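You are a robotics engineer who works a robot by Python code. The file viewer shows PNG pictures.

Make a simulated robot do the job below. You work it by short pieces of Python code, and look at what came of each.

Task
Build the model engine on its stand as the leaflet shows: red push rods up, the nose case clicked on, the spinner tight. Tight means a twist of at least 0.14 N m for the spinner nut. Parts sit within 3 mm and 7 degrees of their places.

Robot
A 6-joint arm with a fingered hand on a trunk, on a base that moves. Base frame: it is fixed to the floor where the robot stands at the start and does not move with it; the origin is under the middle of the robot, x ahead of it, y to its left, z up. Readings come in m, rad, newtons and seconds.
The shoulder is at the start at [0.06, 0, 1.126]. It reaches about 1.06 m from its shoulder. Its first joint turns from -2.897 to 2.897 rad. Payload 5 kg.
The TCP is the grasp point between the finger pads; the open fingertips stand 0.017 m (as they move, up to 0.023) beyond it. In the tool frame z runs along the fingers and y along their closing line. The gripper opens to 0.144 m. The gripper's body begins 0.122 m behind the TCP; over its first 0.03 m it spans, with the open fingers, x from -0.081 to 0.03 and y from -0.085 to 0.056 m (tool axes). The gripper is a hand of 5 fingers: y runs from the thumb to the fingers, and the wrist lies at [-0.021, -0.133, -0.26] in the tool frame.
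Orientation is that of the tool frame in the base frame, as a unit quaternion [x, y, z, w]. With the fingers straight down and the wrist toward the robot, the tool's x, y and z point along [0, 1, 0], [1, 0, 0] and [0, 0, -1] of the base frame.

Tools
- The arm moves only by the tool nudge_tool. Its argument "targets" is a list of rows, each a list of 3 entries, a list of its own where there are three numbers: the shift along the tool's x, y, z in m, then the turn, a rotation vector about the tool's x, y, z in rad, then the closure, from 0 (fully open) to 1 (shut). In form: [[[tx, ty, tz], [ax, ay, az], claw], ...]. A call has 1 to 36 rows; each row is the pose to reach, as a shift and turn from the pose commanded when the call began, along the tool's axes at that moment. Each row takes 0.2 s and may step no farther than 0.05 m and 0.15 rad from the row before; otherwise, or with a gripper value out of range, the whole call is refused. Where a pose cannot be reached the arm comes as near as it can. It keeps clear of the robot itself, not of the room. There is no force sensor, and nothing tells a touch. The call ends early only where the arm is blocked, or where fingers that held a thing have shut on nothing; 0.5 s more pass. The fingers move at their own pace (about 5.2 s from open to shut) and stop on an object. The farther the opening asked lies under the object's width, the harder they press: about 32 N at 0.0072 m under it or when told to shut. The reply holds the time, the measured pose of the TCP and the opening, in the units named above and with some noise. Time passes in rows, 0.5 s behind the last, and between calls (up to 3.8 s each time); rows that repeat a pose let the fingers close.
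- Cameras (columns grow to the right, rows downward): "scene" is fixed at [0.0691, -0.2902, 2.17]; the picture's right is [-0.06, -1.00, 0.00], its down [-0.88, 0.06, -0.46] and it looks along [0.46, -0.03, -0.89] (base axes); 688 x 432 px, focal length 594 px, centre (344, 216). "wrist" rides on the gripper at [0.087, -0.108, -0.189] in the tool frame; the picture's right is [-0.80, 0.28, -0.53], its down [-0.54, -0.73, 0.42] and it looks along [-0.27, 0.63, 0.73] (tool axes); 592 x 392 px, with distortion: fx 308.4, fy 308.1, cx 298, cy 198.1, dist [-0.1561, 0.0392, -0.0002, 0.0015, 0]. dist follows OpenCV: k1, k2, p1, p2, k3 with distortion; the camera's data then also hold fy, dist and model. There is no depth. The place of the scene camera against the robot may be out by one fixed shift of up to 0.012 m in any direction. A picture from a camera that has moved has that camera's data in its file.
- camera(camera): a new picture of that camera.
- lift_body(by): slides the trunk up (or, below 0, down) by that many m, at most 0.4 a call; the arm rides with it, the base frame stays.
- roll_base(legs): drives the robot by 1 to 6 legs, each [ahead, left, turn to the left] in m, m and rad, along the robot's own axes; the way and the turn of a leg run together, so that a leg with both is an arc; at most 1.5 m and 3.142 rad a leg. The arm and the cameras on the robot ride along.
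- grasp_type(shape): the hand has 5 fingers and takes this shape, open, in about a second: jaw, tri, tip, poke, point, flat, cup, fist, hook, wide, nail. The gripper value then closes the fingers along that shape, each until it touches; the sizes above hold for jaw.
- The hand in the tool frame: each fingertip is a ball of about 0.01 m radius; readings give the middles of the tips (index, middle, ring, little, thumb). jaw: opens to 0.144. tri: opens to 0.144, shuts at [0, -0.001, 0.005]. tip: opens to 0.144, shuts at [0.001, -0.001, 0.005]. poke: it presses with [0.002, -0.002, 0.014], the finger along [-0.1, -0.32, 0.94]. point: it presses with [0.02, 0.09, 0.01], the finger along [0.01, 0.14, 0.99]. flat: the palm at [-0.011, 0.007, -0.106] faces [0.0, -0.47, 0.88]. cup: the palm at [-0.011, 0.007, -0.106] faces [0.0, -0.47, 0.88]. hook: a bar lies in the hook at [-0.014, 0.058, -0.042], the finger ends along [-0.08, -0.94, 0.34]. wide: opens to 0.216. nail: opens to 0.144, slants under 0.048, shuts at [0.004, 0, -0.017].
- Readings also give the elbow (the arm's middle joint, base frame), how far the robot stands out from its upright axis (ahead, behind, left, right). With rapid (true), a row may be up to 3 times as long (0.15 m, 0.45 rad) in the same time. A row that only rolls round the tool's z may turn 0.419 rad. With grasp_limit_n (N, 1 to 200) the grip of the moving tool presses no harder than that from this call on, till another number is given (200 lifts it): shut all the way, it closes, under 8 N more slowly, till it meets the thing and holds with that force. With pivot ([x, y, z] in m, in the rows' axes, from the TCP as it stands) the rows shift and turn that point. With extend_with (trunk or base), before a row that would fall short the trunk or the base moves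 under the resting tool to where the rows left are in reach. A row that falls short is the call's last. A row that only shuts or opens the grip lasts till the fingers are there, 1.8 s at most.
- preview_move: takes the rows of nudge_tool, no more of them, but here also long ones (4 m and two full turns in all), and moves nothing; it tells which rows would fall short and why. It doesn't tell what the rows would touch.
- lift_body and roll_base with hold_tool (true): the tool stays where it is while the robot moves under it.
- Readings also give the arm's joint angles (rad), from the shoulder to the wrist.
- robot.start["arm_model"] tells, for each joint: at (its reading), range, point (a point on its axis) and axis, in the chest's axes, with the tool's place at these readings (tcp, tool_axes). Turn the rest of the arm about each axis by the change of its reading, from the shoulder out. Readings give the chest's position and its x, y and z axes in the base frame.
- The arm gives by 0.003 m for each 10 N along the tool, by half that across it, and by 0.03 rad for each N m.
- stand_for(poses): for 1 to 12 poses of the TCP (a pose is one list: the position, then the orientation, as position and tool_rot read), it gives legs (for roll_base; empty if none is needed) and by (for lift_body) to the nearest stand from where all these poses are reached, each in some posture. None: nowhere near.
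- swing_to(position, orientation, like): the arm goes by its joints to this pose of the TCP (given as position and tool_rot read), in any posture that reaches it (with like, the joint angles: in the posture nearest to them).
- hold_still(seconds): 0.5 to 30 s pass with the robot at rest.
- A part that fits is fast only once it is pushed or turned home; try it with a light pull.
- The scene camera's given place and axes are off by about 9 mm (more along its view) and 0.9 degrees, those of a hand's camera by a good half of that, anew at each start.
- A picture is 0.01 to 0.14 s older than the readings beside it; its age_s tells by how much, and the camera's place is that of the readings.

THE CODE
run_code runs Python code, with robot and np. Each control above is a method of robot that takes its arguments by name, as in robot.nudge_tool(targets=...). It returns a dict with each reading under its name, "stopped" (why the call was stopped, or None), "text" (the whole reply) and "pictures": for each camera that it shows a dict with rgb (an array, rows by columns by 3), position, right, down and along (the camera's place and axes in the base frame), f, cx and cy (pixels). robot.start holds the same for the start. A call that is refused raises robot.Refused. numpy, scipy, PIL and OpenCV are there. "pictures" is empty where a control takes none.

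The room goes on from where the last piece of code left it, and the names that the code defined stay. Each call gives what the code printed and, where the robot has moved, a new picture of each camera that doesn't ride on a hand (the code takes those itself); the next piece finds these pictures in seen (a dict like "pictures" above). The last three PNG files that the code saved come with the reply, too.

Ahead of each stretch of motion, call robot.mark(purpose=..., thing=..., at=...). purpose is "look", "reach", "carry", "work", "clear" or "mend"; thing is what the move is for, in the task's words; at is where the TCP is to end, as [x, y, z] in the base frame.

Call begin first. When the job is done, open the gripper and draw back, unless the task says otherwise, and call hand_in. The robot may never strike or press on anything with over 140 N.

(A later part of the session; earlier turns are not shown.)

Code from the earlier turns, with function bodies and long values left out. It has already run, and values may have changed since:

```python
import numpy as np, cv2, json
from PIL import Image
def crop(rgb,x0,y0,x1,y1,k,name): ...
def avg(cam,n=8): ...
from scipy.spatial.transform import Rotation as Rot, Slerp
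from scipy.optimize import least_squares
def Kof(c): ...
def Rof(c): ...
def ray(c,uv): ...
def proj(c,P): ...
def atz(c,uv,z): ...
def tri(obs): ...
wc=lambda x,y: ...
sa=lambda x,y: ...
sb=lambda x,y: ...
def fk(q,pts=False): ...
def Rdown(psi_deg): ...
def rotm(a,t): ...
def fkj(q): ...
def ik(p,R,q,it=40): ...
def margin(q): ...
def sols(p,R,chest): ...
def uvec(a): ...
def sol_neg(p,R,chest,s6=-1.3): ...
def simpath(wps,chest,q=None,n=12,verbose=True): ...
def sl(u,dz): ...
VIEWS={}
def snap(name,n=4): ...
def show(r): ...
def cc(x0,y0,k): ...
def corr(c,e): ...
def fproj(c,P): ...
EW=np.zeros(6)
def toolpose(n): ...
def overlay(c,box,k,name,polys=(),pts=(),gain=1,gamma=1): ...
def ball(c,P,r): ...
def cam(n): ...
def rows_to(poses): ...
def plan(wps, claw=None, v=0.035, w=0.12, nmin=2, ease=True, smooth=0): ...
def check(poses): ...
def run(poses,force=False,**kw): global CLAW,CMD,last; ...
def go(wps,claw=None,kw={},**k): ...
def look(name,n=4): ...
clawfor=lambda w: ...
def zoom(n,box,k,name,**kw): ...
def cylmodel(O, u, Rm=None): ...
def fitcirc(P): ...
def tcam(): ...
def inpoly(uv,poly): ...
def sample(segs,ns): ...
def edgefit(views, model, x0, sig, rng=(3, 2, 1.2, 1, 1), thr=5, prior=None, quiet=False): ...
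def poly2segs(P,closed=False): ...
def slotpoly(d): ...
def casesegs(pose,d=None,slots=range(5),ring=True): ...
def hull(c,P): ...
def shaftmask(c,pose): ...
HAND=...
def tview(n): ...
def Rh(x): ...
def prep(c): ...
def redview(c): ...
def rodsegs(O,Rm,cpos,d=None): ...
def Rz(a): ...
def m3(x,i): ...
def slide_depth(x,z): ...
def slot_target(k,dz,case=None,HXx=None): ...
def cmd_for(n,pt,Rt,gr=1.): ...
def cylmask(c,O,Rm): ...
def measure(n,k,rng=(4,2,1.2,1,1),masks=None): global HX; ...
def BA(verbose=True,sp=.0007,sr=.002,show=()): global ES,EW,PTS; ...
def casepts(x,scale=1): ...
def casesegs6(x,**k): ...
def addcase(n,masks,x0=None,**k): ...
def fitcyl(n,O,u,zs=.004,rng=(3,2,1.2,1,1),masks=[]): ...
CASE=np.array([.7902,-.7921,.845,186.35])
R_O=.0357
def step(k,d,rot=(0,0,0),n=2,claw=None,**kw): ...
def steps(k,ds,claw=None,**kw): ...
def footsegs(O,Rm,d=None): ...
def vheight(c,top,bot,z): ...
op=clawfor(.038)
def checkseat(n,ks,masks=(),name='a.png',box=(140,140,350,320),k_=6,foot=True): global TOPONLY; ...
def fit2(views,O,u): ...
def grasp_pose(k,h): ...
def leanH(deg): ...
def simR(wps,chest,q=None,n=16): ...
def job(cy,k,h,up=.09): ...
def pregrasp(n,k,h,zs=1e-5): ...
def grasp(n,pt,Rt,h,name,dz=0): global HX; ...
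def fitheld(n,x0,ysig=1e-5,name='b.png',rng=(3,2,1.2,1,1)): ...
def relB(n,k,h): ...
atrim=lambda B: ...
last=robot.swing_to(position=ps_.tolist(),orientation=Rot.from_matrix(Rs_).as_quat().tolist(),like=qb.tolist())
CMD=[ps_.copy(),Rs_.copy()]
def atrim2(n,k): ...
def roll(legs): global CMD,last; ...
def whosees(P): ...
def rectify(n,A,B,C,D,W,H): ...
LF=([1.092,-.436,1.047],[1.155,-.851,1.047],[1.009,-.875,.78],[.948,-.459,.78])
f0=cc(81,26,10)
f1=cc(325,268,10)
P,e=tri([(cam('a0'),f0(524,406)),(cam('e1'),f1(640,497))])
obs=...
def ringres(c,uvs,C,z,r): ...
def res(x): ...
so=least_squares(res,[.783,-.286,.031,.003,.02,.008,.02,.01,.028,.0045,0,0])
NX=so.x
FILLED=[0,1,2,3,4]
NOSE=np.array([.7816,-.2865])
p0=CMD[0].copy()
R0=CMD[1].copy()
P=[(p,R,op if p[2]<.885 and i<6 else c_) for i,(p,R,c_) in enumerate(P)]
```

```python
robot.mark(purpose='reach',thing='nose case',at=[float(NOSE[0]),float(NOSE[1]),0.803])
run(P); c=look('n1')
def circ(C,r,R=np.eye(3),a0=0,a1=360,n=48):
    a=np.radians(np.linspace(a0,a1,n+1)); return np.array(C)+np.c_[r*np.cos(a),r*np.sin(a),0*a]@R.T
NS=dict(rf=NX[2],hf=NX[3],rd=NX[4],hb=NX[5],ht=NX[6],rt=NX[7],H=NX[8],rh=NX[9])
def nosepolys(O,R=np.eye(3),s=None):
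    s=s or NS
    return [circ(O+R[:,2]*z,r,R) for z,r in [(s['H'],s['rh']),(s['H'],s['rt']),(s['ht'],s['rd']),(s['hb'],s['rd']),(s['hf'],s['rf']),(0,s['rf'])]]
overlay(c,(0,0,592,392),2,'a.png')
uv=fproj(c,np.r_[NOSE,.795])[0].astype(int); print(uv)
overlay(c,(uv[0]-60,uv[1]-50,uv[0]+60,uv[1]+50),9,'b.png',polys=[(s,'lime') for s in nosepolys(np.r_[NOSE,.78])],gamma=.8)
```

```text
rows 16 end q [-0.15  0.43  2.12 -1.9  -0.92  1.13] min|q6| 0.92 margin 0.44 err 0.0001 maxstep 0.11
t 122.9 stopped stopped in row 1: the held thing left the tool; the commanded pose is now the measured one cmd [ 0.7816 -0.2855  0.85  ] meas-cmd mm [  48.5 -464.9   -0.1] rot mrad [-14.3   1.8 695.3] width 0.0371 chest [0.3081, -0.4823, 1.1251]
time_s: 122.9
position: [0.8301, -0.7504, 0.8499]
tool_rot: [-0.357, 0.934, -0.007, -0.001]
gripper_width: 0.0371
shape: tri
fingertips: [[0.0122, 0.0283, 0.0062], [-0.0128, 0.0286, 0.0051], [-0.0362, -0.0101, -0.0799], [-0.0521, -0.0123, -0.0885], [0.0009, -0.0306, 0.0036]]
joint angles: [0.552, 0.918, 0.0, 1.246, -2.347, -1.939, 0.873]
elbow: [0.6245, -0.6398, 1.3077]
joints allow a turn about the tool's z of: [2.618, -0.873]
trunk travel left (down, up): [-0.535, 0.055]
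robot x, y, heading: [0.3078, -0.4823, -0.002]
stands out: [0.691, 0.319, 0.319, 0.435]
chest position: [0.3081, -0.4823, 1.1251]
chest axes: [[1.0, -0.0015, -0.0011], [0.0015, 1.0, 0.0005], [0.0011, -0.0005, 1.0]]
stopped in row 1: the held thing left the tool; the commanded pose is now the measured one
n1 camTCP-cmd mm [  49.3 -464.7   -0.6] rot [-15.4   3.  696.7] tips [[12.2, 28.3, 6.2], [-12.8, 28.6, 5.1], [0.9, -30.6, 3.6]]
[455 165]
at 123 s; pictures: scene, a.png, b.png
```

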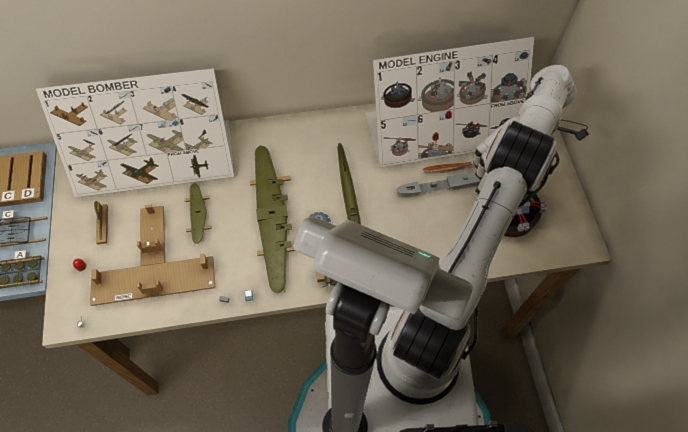

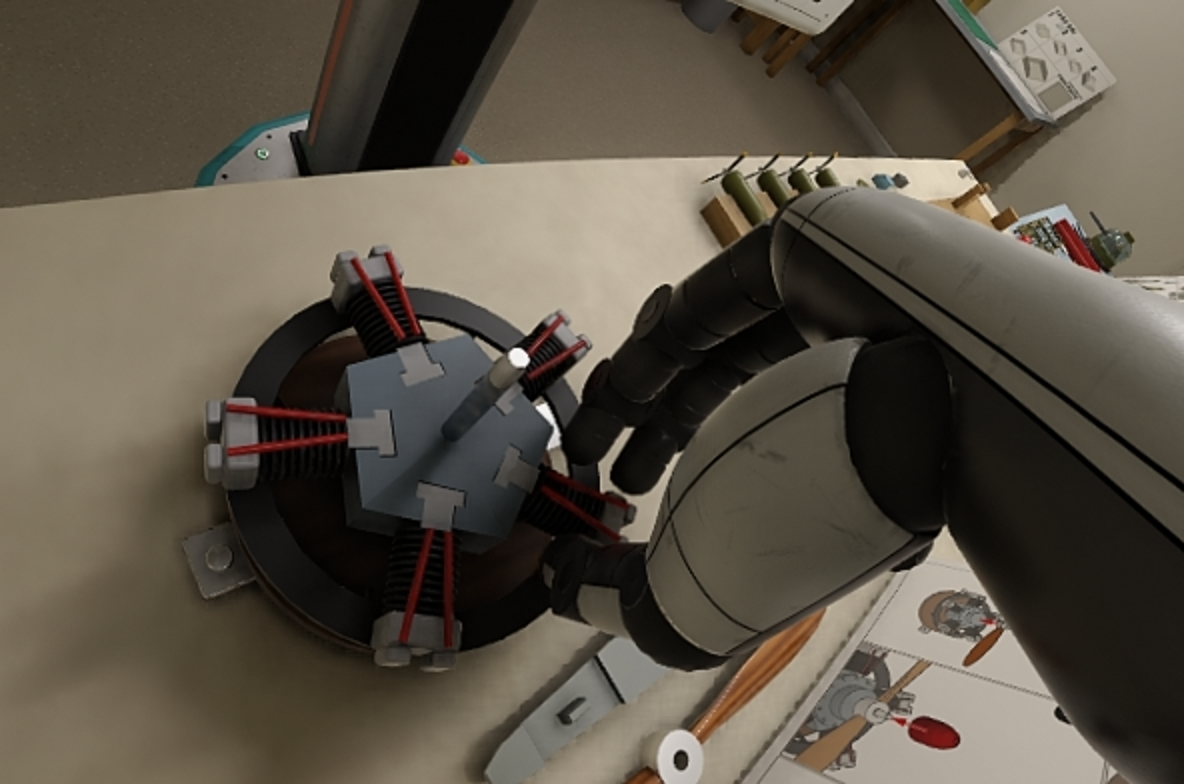

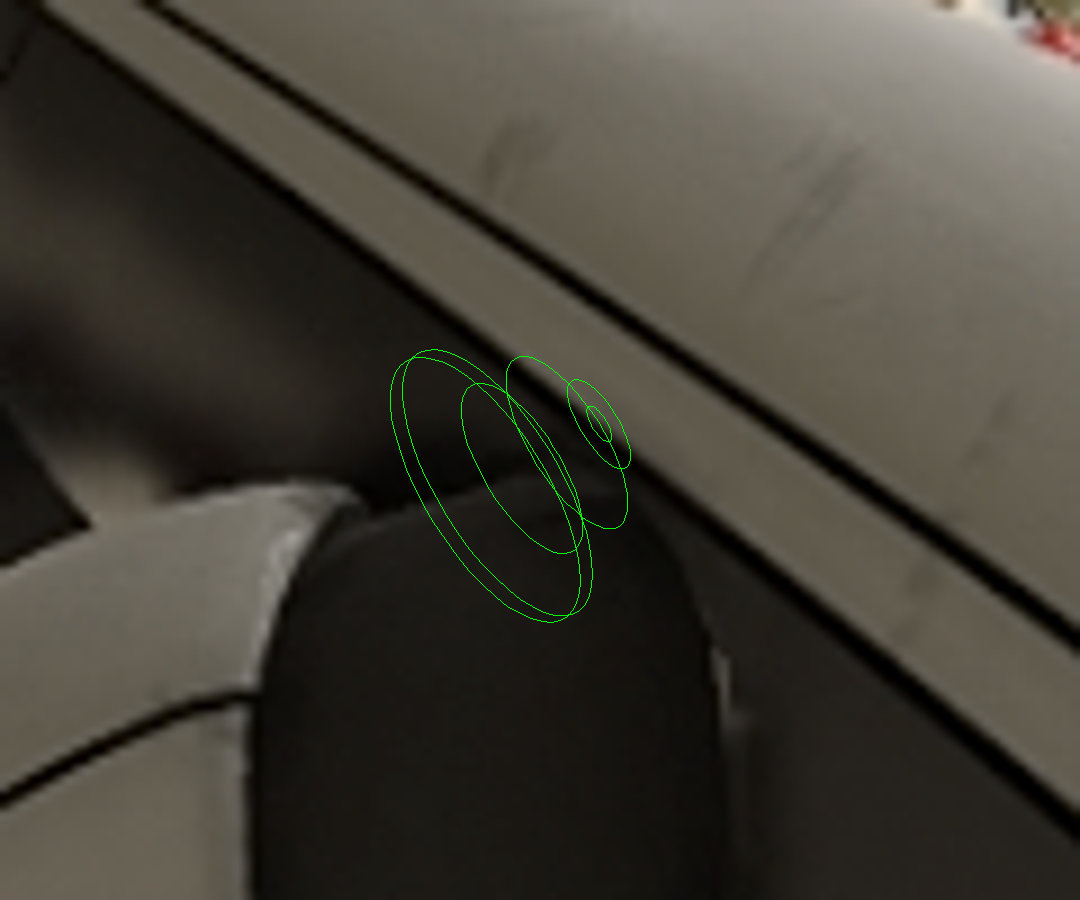

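```python
VIEWS['d9']=VIEWS.pop('n1')
p,R=toolpose('d9'); CMD=[(p+np.array(last['position']))/2,R]; CLAW=op
_run0=run
def run(poses,force=False,**kw):
    global CMD
    r=_run0(poses,force,**kw)
    if r['stopped'] and 'measured one' in r['stopped']:
        CMD=[np.array(r['position'],float),Rot.from_quat(r['tool_rot']).as_matrix()]; print('CMD reset',CMD[0])
    return r
p0=CMD[0].copy(); R0=CMD[1].copy()
P=plan([(np.r_[p0[:2],.915],R0),([NOSE[0]+.005,NOSE[1]-.04,.905],95),([NOSE[0],NOSE[1]+.001,.85],92)],claw=clawfor(.062),v=.042,smooth=.8)
P=[(p,R,op if p[2]<.885 and i<6 else c_) for i,(p,R,c_) in enumerate(P)]
r=run(P); c=look('n1')
overlay(c,(0,0,592,392),2,'a.png')
uv=fproj(c,np.r_[NOSE,.795])[0].astype(int); print(uv)
overlay(c,(uv[0]-60,uv[1]-50,uv[0]+60,uv[1]+50),9,'b.png',polys=[(s,'lime') for s in nosepolys(np.r_[NOSE,.78])],gamma=.8)
```

```text
rows 16 end q [-0.15  0.43  2.12 -1.9  -0.93  1.13] min|q6| 0.93 margin 0.44 err 0.0002 maxstep 0.11
t 126.6 stopped None cmd [ 0.7816 -0.2855  0.85  ] meas-cmd mm [2.8 0.9 2. ] rot mrad [-8.  -2.1 -2.9] width 0.0586 chest [0.3067, -0.4809, 1.1258]
n1 camTCP-cmd mm [3.1 0.3 1.4] rot [-5.9 -0.2 -0.6] tips [[11.1, 41.6, 6.3], [-12.2, 41.6, 6.1], [-0.1, -41.8, 4.1]]
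[259 269]
at 127 s; pictures: scene, a.png, b.png
```

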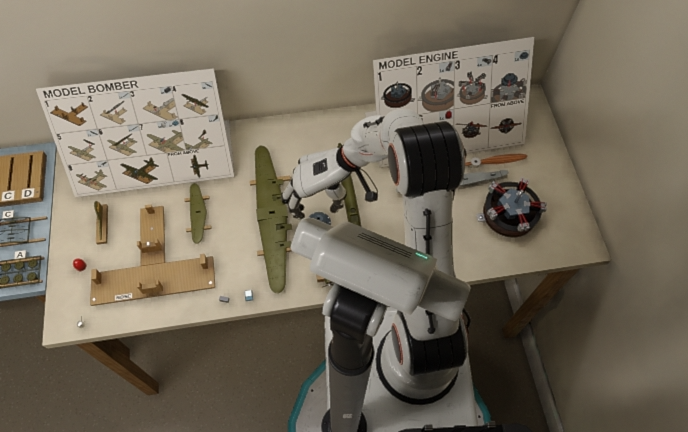

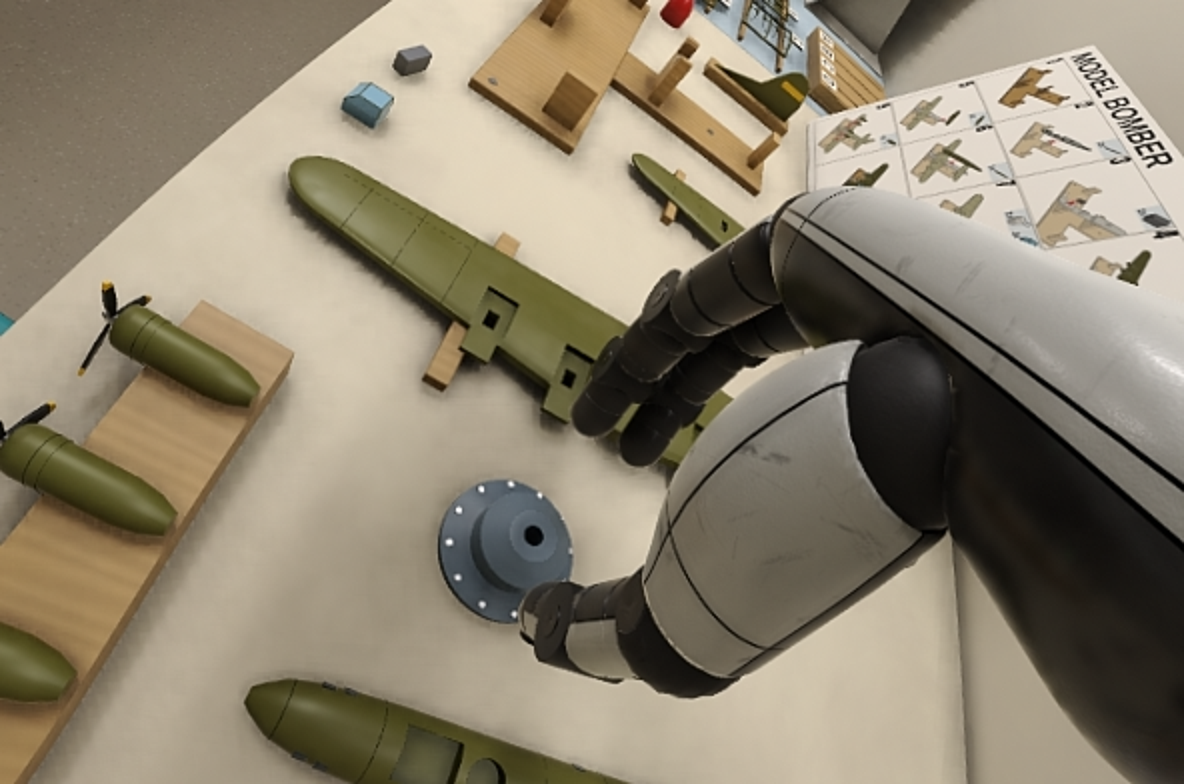

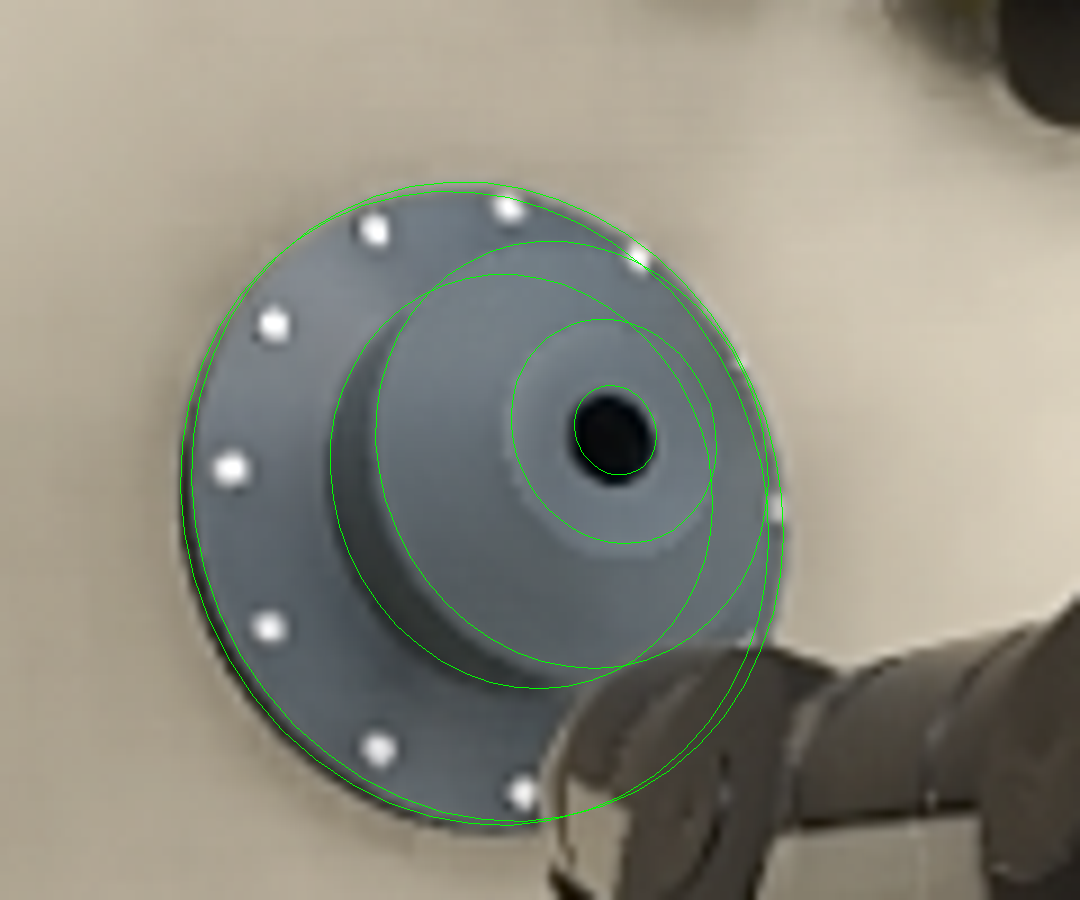

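```python
def nosesegs(O,R,s,campos):
    d=R.T@(campos-O); a=np.degrees(np.arctan2(d[1],d[0])); out=[]
    for z,r,a0,a1,n in [(s['H'],s['rh'],0,360,10),(s['H'],s['rt'],a-80,a+80,8),(s['ht'],s['rd'],a-70,a+70,12),(s['hb'],s['rd'],a-65,a+65,12),(s['hf'],s['rf'],a+95,a+265,20),(0,s['rf'],a-85,a+85,20)]:
        k=1/ (1-(2/3)*(1-np.cos(np.radians((a1-a0)/n/2))))
        out+=poly2segs(circ(O+R[:,2]*z,r*k,R,a0,a1,n))
    return out
f=cc(199,219,9)
THM=[f(*p) for p in [(535,900),(535,780),(590,680),(690,630),(780,635),(850,650),(1080,580),(1080,900)]]
keys=['rf','hf','rd','hb','ht','rt','H','rh']
vs=[(cam('n1'),[THM]),(cam('a0'),[])]
def mdl(x,i):
    return nosesegs(np.r_[x[0:2] if i==0 else x[2:4],.78],np.eye(3),dict(zip(keys,x[4:])),vs[i][0]['position'])
x,sd=edgefit(vs,mdl,np.r_[NOSE,NOSE,[NS[k] for k in keys]],[.003]*4+[.001]*8,thr=2,rng=(2,1.2,1,1)); print(np.round(x*1e3,2),np.round(sd*1e3,2))
NS=dict(zip(keys,x[4:])); NOSE=x[:2]
overlay(cam('n1'),(199,219,319,319),9,'b.png',polys=[(s,'lime') for s in mdl(x,0)],gamma=.8)
zoom('n1',(300,0,400,60),10,'a.png',gamma=.8)
zoom('d9',(290,330,420,392),10,'c.png',gamma=.8)
```

```text
n 380 med px 0.10
[ 781.78 -287.41  781.89 -286.25   32.82    3.95   21.07    8.64   20.98   11.11   28.02    4.7 ] [0.07 0.08 0.11 0.1  0.09 0.3  0.11 0.27 0.26 0.09 0.21 0.08]
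at 127 s; pictures: b.png, a.png, c.png
```

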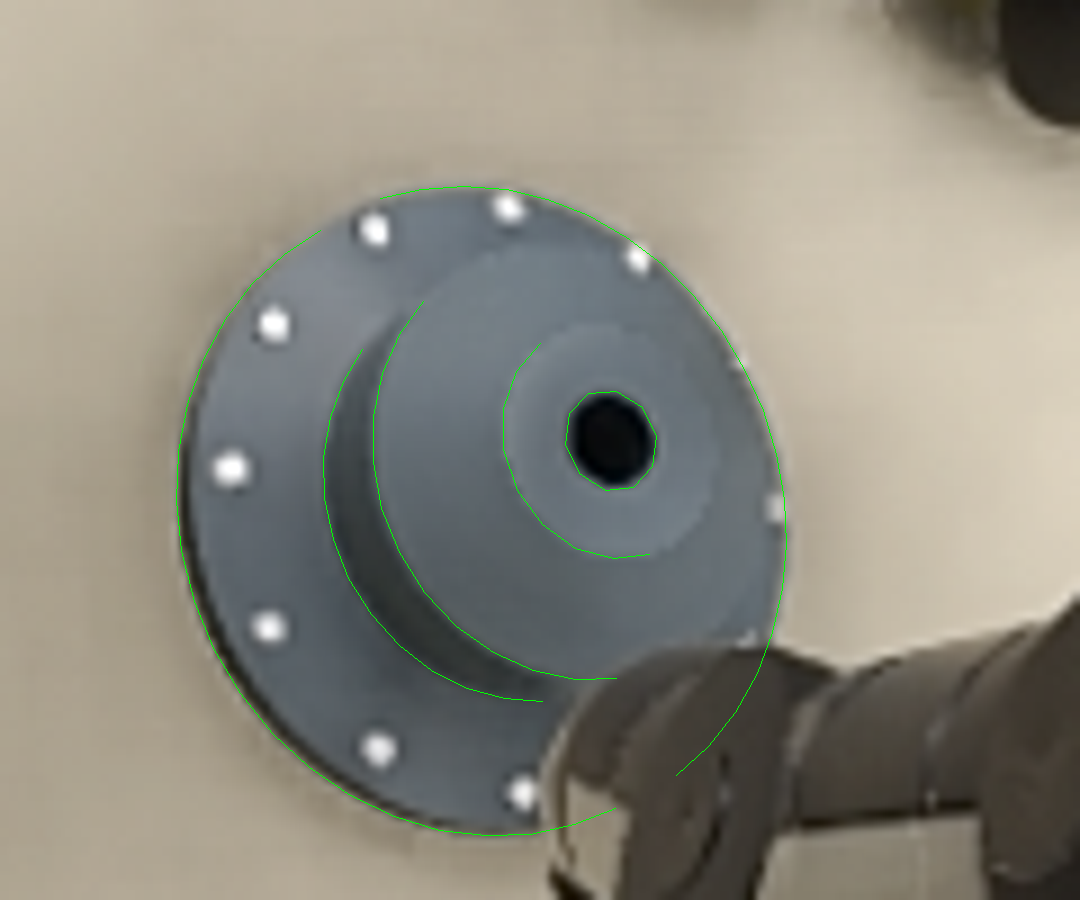

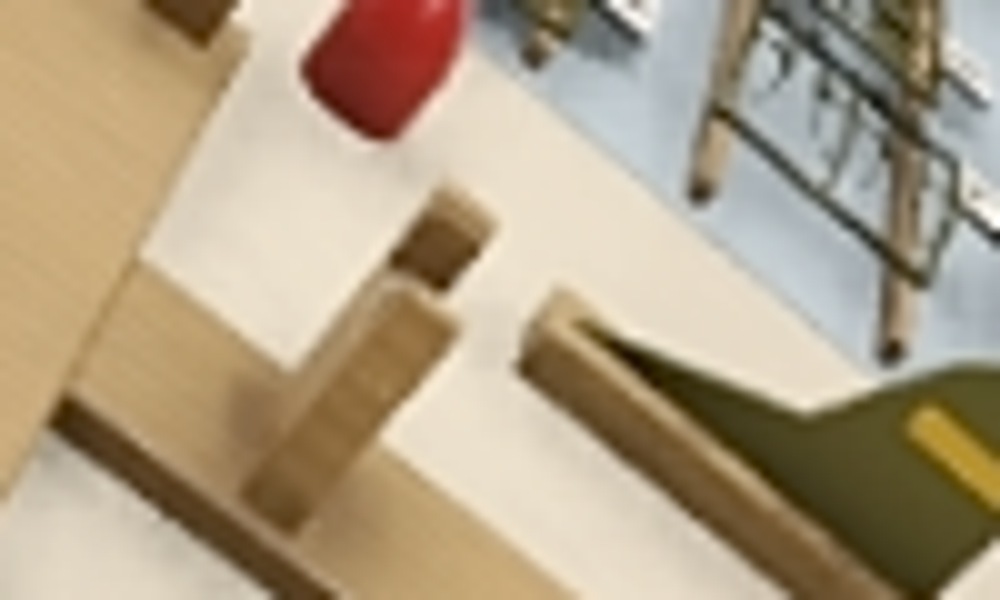

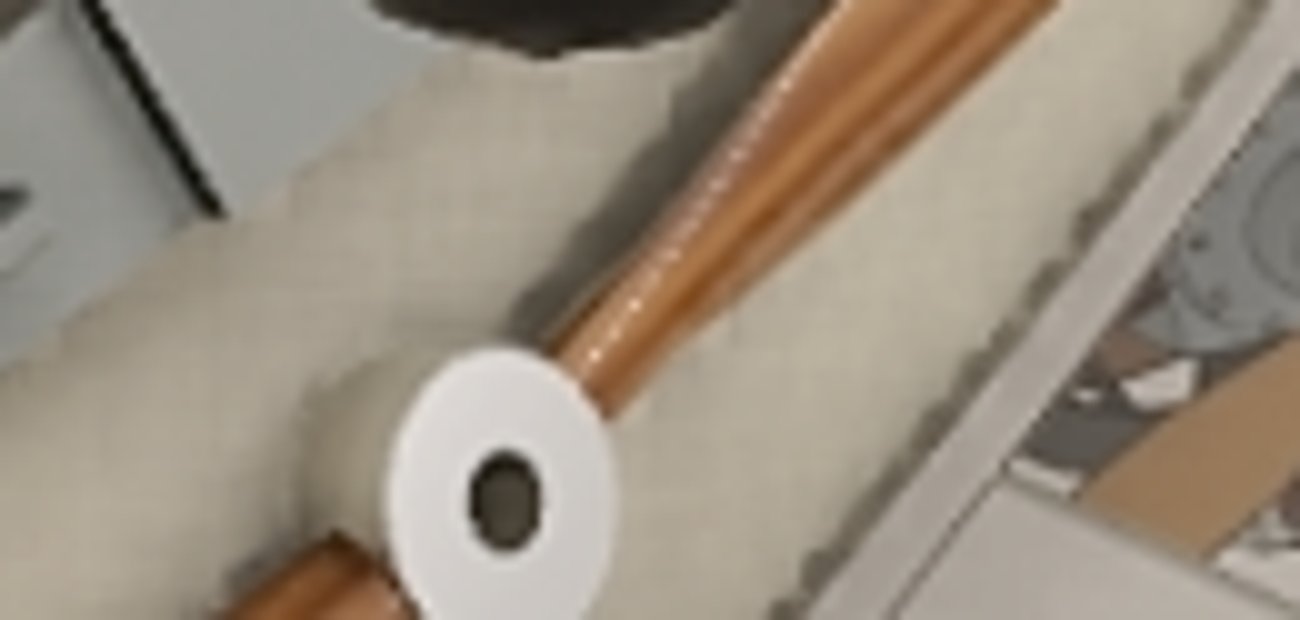

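```python
Rt=Rdown(92); pt=np.r_[NOSE,.8030]-Rt@[-.0003,-.0002,0]
pc,Rc=cmd_for('n1',pt,Rt); print(pc)
P=plan([(pc+[0,0,.008],Rc)],claw=clawfor(.056),v=.02)+[(pc+[0,0,.003],Rc,clawfor(.056)),(pc,Rc,clawfor(.056))]
run(P); c=look('n2'); print(toolpose('n2')[0]-pt)
overlay(c,(200,170,350,320),7,'b.png',polys=[(s,'lime') for s in nosesegs(np.r_[NOSE,.78],np.eye(3),NS,c['position'])],gamma=.7)
```

```text
[ 0.7784 -0.2875  0.8016]
rows 7 end q [-0.14  0.55  2.12 -1.82 -0.87  0.97] min|q6| 0.87 margin 0.44 err 0.0001 maxstep 0.04
t 129.1 stopped None cmd [ 0.7784 -0.2875  0.8016] meas-cmd mm [ 1.1 -0.6  1.1] rot mrad [ 2.1  2.  -1.5] width 0.0561 chest [0.3068, -0.481, 1.1258]
n2 camTCP-cmd mm [ 2.7 -0.6  0.2] rot [ 3.1  0.4 -0.8] tips [[11.7, 38.4, 5.6], [-12.7, 38.0, 5.7], [-0.3, -40.6, 3.8]]
[-0.0004 -0.0009 -0.0011]
at 129 s; pictures: scene, b.png
```

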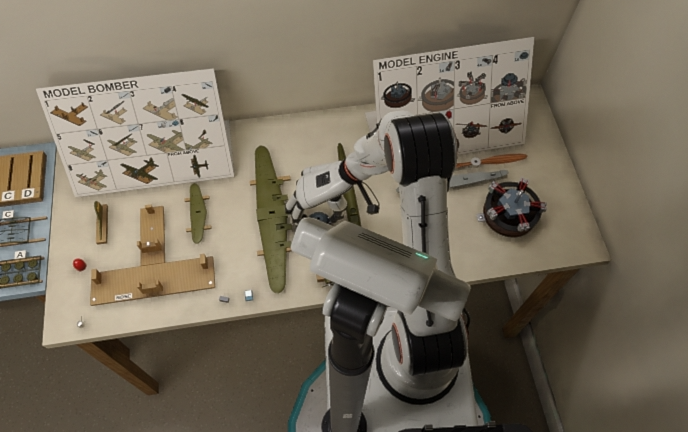

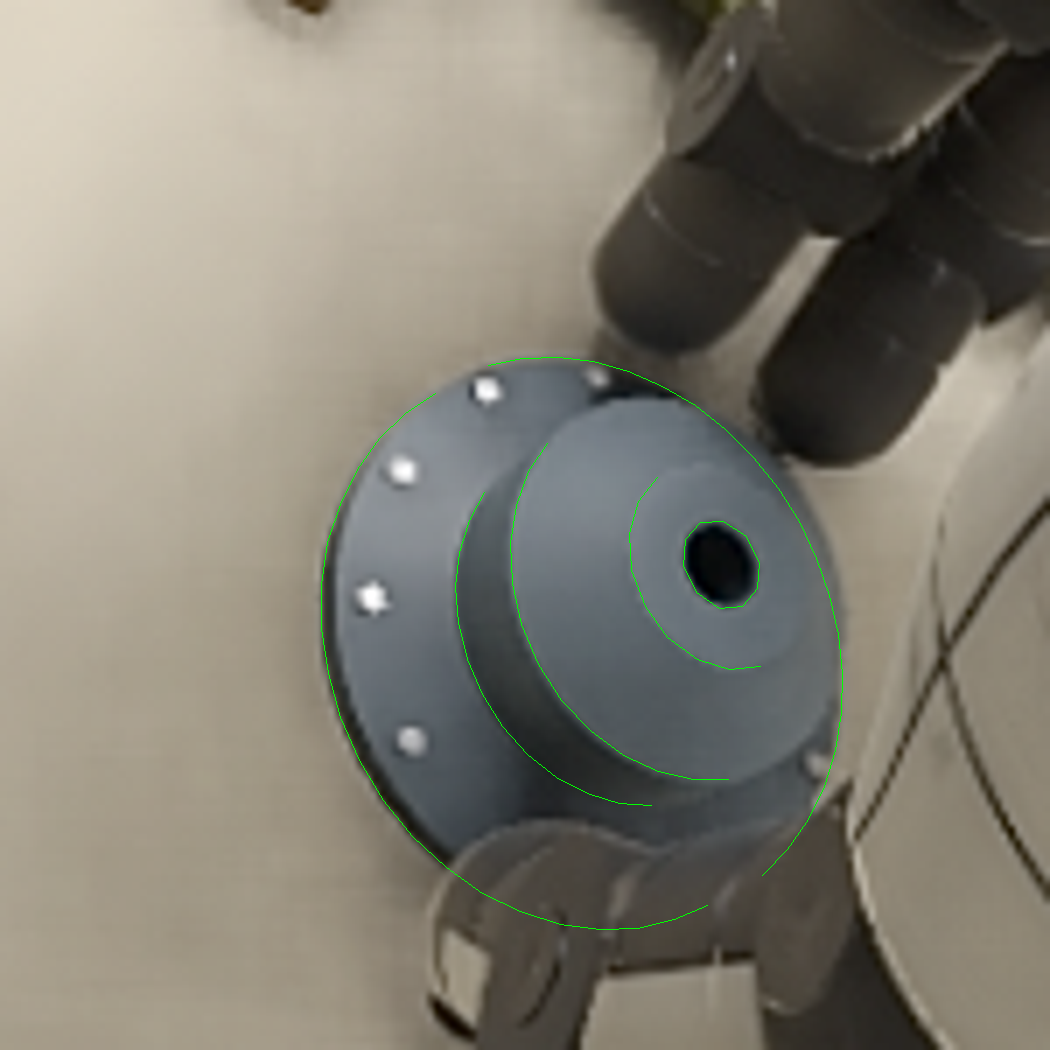

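```python
run([(CMD[0],CMD[1],1.0)],grasp_limit_n=22); c=look('n3')
overlay(c,(200,170,350,320),7,'b.png',polys=[(s,'lime') for s in nosesegs(np.r_[NOSE,.78],np.eye(3),NS,c['position'])],gamma=.7)
```

```text
rows 1 end q [-0.14  0.55  2.12 -1.82 -0.87  0.96] min|q6| 0.87 margin 0.45 err 0.0000 maxstep 0.01
t 131.4 stopped None cmd [ 0.7784 -0.2875  0.8016] meas-cmd mm [ 1.5 -0.1  2.8] rot mrad [6.1 0.  0.5] width 0.0309 chest [0.3065, -0.4811, 1.1258]
n3 camTCP-cmd mm [ 2.8 -0.1  2. ] rot [ 8.3 -2.  -1.8] tips [[12.0, 20.8, 5.8], [-12.6, 20.9, 5.6], [-0.3, -34.4, 3.1]]
at 131 s; pictures: scene, b.png
```

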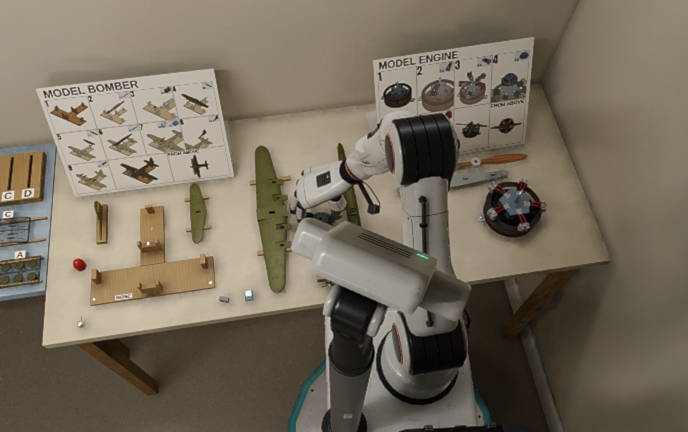

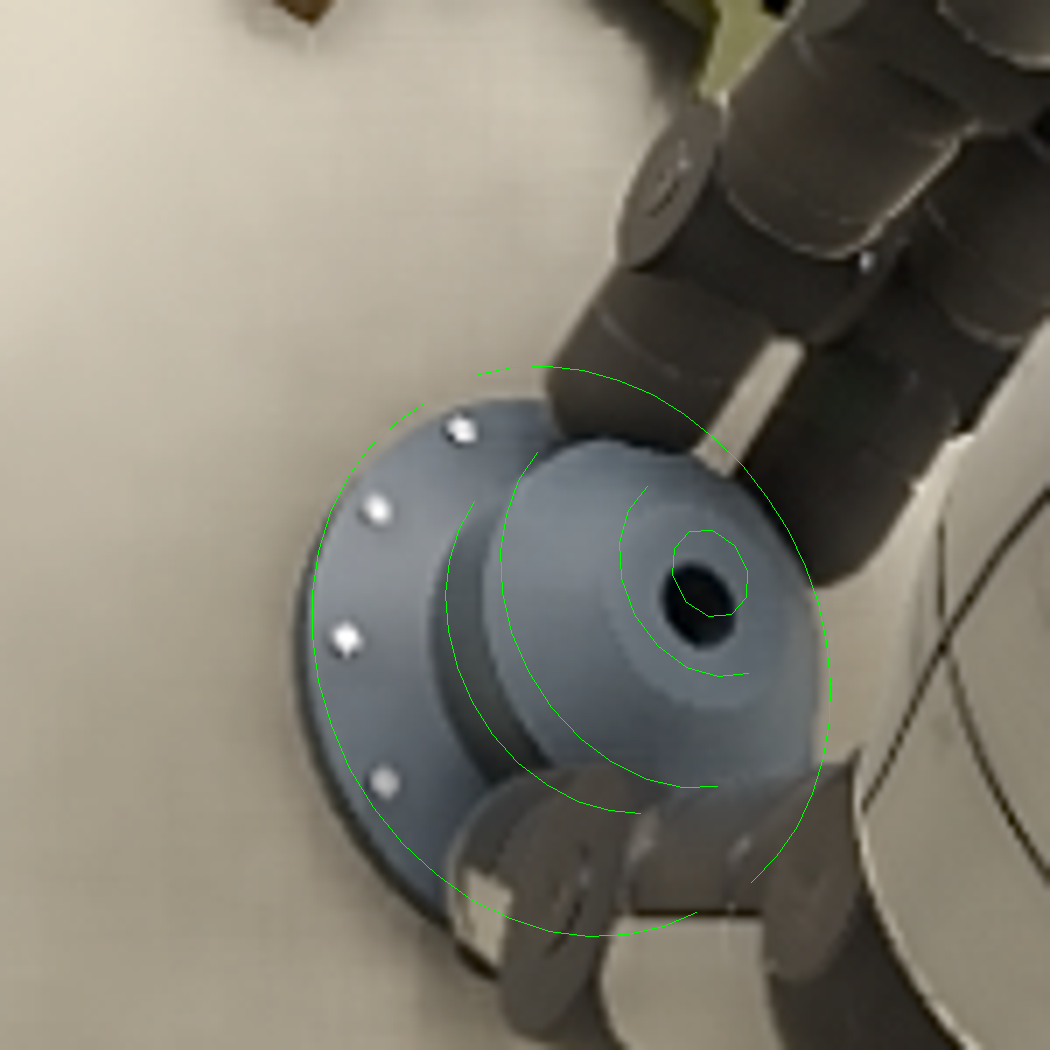

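```python
def RN(x): return Rot.from_rotvec([x[3],x[4],0]).as_matrix()@np.diag([1,-1,-1])
f=cc(200,170,7)
NMASK=[[f(*p) for p in [(435,1050),(435,850),(480,780),(560,750),(650,750),(850,730),(1050,700),(1050,1050)]],
       [f(*p) for p in [(530,370),(545,440),(600,455),(680,470),(750,520),(800,600),(900,600),(1050,300),(700,200)]]]
def fitnose(n,x0,sig=(.003,.003,.002,.03,.03),rng=(3,2,1.2,1,1),name='c.png'):
    c=tview(n); m=lambda x,i:nosesegs(x[:3],RN(x),NS,c['position'])
    x,sd=edgefit([(c,NMASK)],m,x0,sig,thr=2,rng=rng); print('nose in hand mm/mrad',np.round(x*1e3,2),np.round(sd*1e3,2))
    if name: overlay(c,(230,210,340,320),9,name,polys=[(s,'lime') for s in m(x,0)],gamma=.7)
    return x
NH=fitnose('n3',[0,-.0045,.0236,0,0],name=None)
Rt=Rdown(45); SH=np.array([.7893,-.793]); pt=np.r_[SH,.899+.012]-Rt@NH[:3]; print(pt)
robot.mark(purpose='carry',thing='nose case',at=[float(pt[0]),float(pt[1]),0.869])
p0=CMD[0].copy()
P=plan([(np.r_[p0[:2],.90],CMD[1]),(np.r_[p0[0],p0[1]-.12,.965],80),(pt+[0,.02,.035],Rt),(pt+[0,0,.006],Rt)],v=.036,smooth=.8)+[(pt+[0,0,.002],Rt,1.),(pt,Rt,1.)]
run(P); c=look('n4'); NH=fitnose('n4',NH)
overlay(c,(0,0,592,392),2,'a.png',polys=[(s,'lime') for s in casesegs(CASE)])
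```

```text
n 162 med px 0.10
nose in hand mm/mrad [ 0.23 -6.16 21.51 40.64 -8.51] [0.09 0.17 0.29 3.37 2.81]
[ 0.7938 -0.7888  0.9325]
rows 22 end q [ 0.88  0.49  1.77 -2.04 -1.29  1.42] min|q6| 0.88 margin 0.38 err 0.0001 maxstep 0.11
t 137.0 stopped None cmd [ 0.7938 -0.7888  0.9325] meas-cmd mm [ 0.8  0.6 -1.6] rot mrad [-2.6 -1.1 -3.1] width 0.0301 chest [0.3068, -0.4826, 1.125]
n4 camTCP-cmd mm [ 1.4 -0.6 -1.3] rot [-1.1 -1.5 -1.5] tips [[12.7, 21.5, 5.5], [-13.8, 21.2, 6.1], [-1.1, -32.7, 3.8]]
n 158 med px 0.10
nose in hand mm/mrad [ 0.23 -5.92 21.22 57.53  0.48] [0.1  0.18 0.3  3.46 2.89]
at 137 s; pictures: scene, c.png, a.png
```

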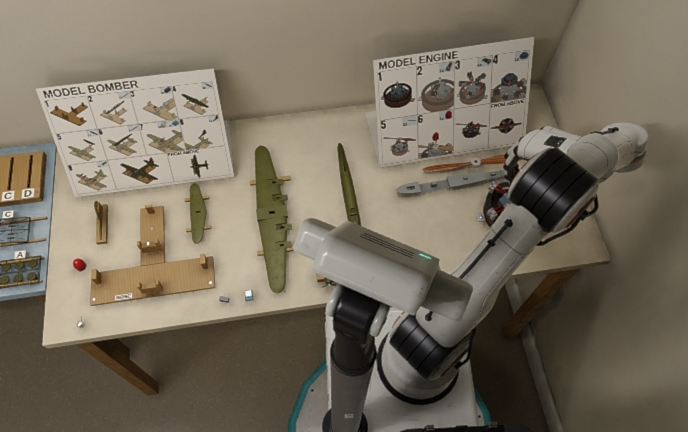

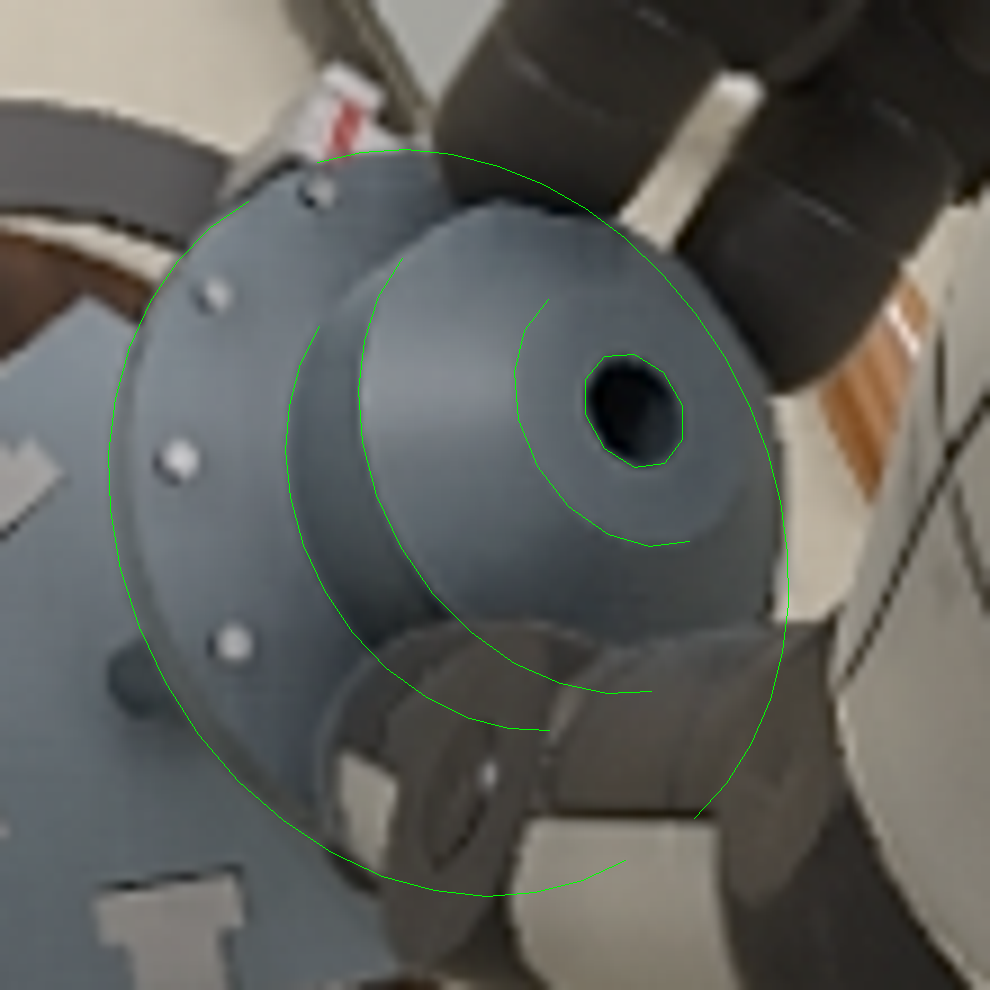

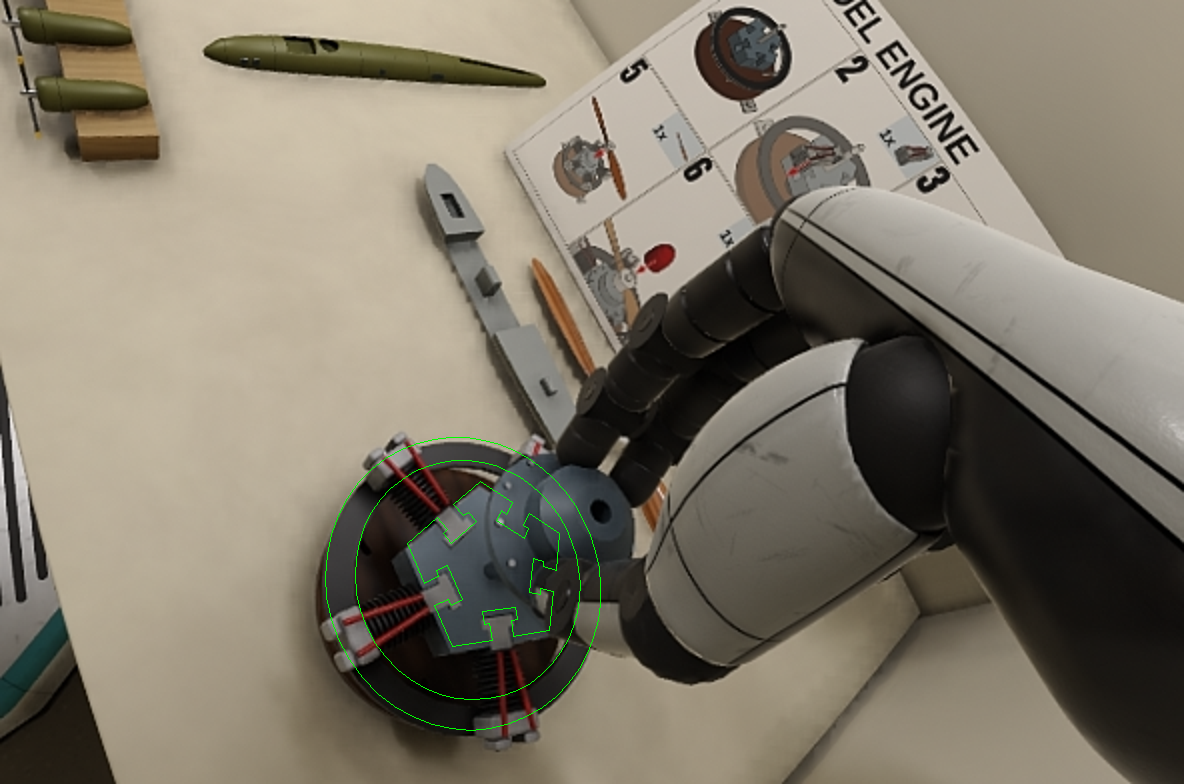

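```python
p,R=toolpose('n2'); print('n2 truth',np.round(R.T@(np.r_[NOSE,.78]-p)*1e3,2),np.round(R.T@[0,0,1e3],1))
fitnose('n2',np.r_[R.T@(np.r_[NOSE,.78]-p),0,0],name=None)
```

```text
n2 truth [-0.73  0.51 21.86] [    0.3     9.  -1000. ]
n 162 med px 0.10
nose in hand mm/mrad [-0.49  0.1  21.62 11.55 -0.2 ] [0.11 0.18 0.29 4.11 2.71]
at 137 s; pictures: none, as the robot has not moved
```

```python
ims=[]
for n in ['d8','a9','b7','s9','e19','d3']:
    c=cam(n); x=VIEWS[n].get('case',CASE); T=np.r_[x[:2],x[2]+.054]; uv=fproj(c,T-[0,0,.01])[0].astype(int); print(n,uv,'case' in VIEWS[n])
    ims.append(np.array(overlay(c,(uv[0]-22,uv[1]-22,uv[0]+22,uv[1]+22),10,None,polys=[(circ(T,.004),'lime'),(circ(T-[0,0,.014],.004),'yellow')],gamma=.8)))
Image.fromarray(np.vstack([np.hstack(ims[:3]),np.hstack(ims[3:])])).save('a.png')
def heldmask(c,O,R,rings):
    return hull(c,np.vstack([circ(O+R[:,2]*z,r,R,n=24) for z,r in rings]))
def casefit(n,extra,x0=None,slots=range(5),rng=(4,2,1.2,1,1)):
    c=corr(VIEWS[n],EW); x0=np.r_[SH,CASE[2:]] if x0 is None else x0
    ms=[HAND,shaftmask(c,x0)]+[cylmask(c,x0[:3]+Rz(CASE[3]+72*j)@[R_O,0,0],Rz(CASE[3]+72*j)) for j in FILLED]+extra
    x,sd=edgefit([(c,ms)],lambda x,i:casesegs(x,slots=slots),x0,[.003,.003,.001,.5],thr=2,rng=rng); print('case',np.round(x,4),np.round(sd[:3]*1e3,2)); VIEWS[n]['case']=x; return x
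def mnose(n):
    global NH
    NH=fitnose(n,NH,name=None); p,R=toolpose(n); O=p+R@NH[:3]; Rn=R@RN(NH); c=corr(VIEWS[n],EW)
    x=casefit(n,NMASK+[heldmask(c,O,Rn,[(0,.0345),(.005,.0345),(.022,.023),(.028,.012)])])
    print('nose base - case centre mm',np.round((O-x[:3])*1e3,2),'axis mrad',np.round(Rn[:2,2]*1e3,1))
    overlay(c,(170,190,350,370),6,'b.png',polys=[(s,'lime') for s in casesegs(x)]+[(s,'yellow') for s in nosesegs(O,Rn,NS,c['position'])],gamma=.8)
    overlay(c,(230,210,340,320),9,'c.png',gamma=.7)
    return x,O,Rn
x,O,Rn=mnose('n4')
```

```text
d8 [256 182] True
a9 [277 180] True
b7 [257 180] True
s9 [230 205] False
e19 [263 180] True
d3 [189 448] False
n 158 med px 0.10
nose in hand mm/mrad [ 0.24 -5.94 21.19 57.46  0.26] [0.1  0.18 0.3  3.48 2.9 ]
n 423 med px 0.18
case [  0.7886  -0.7944   0.8451 186.4736] [0.05 0.03 0.12]
nose base - case centre mm [ 2.28  1.02 64.87] axis mrad [39.4 41.5]
at 137 s; pictures: a.png, b.png, c.png
```

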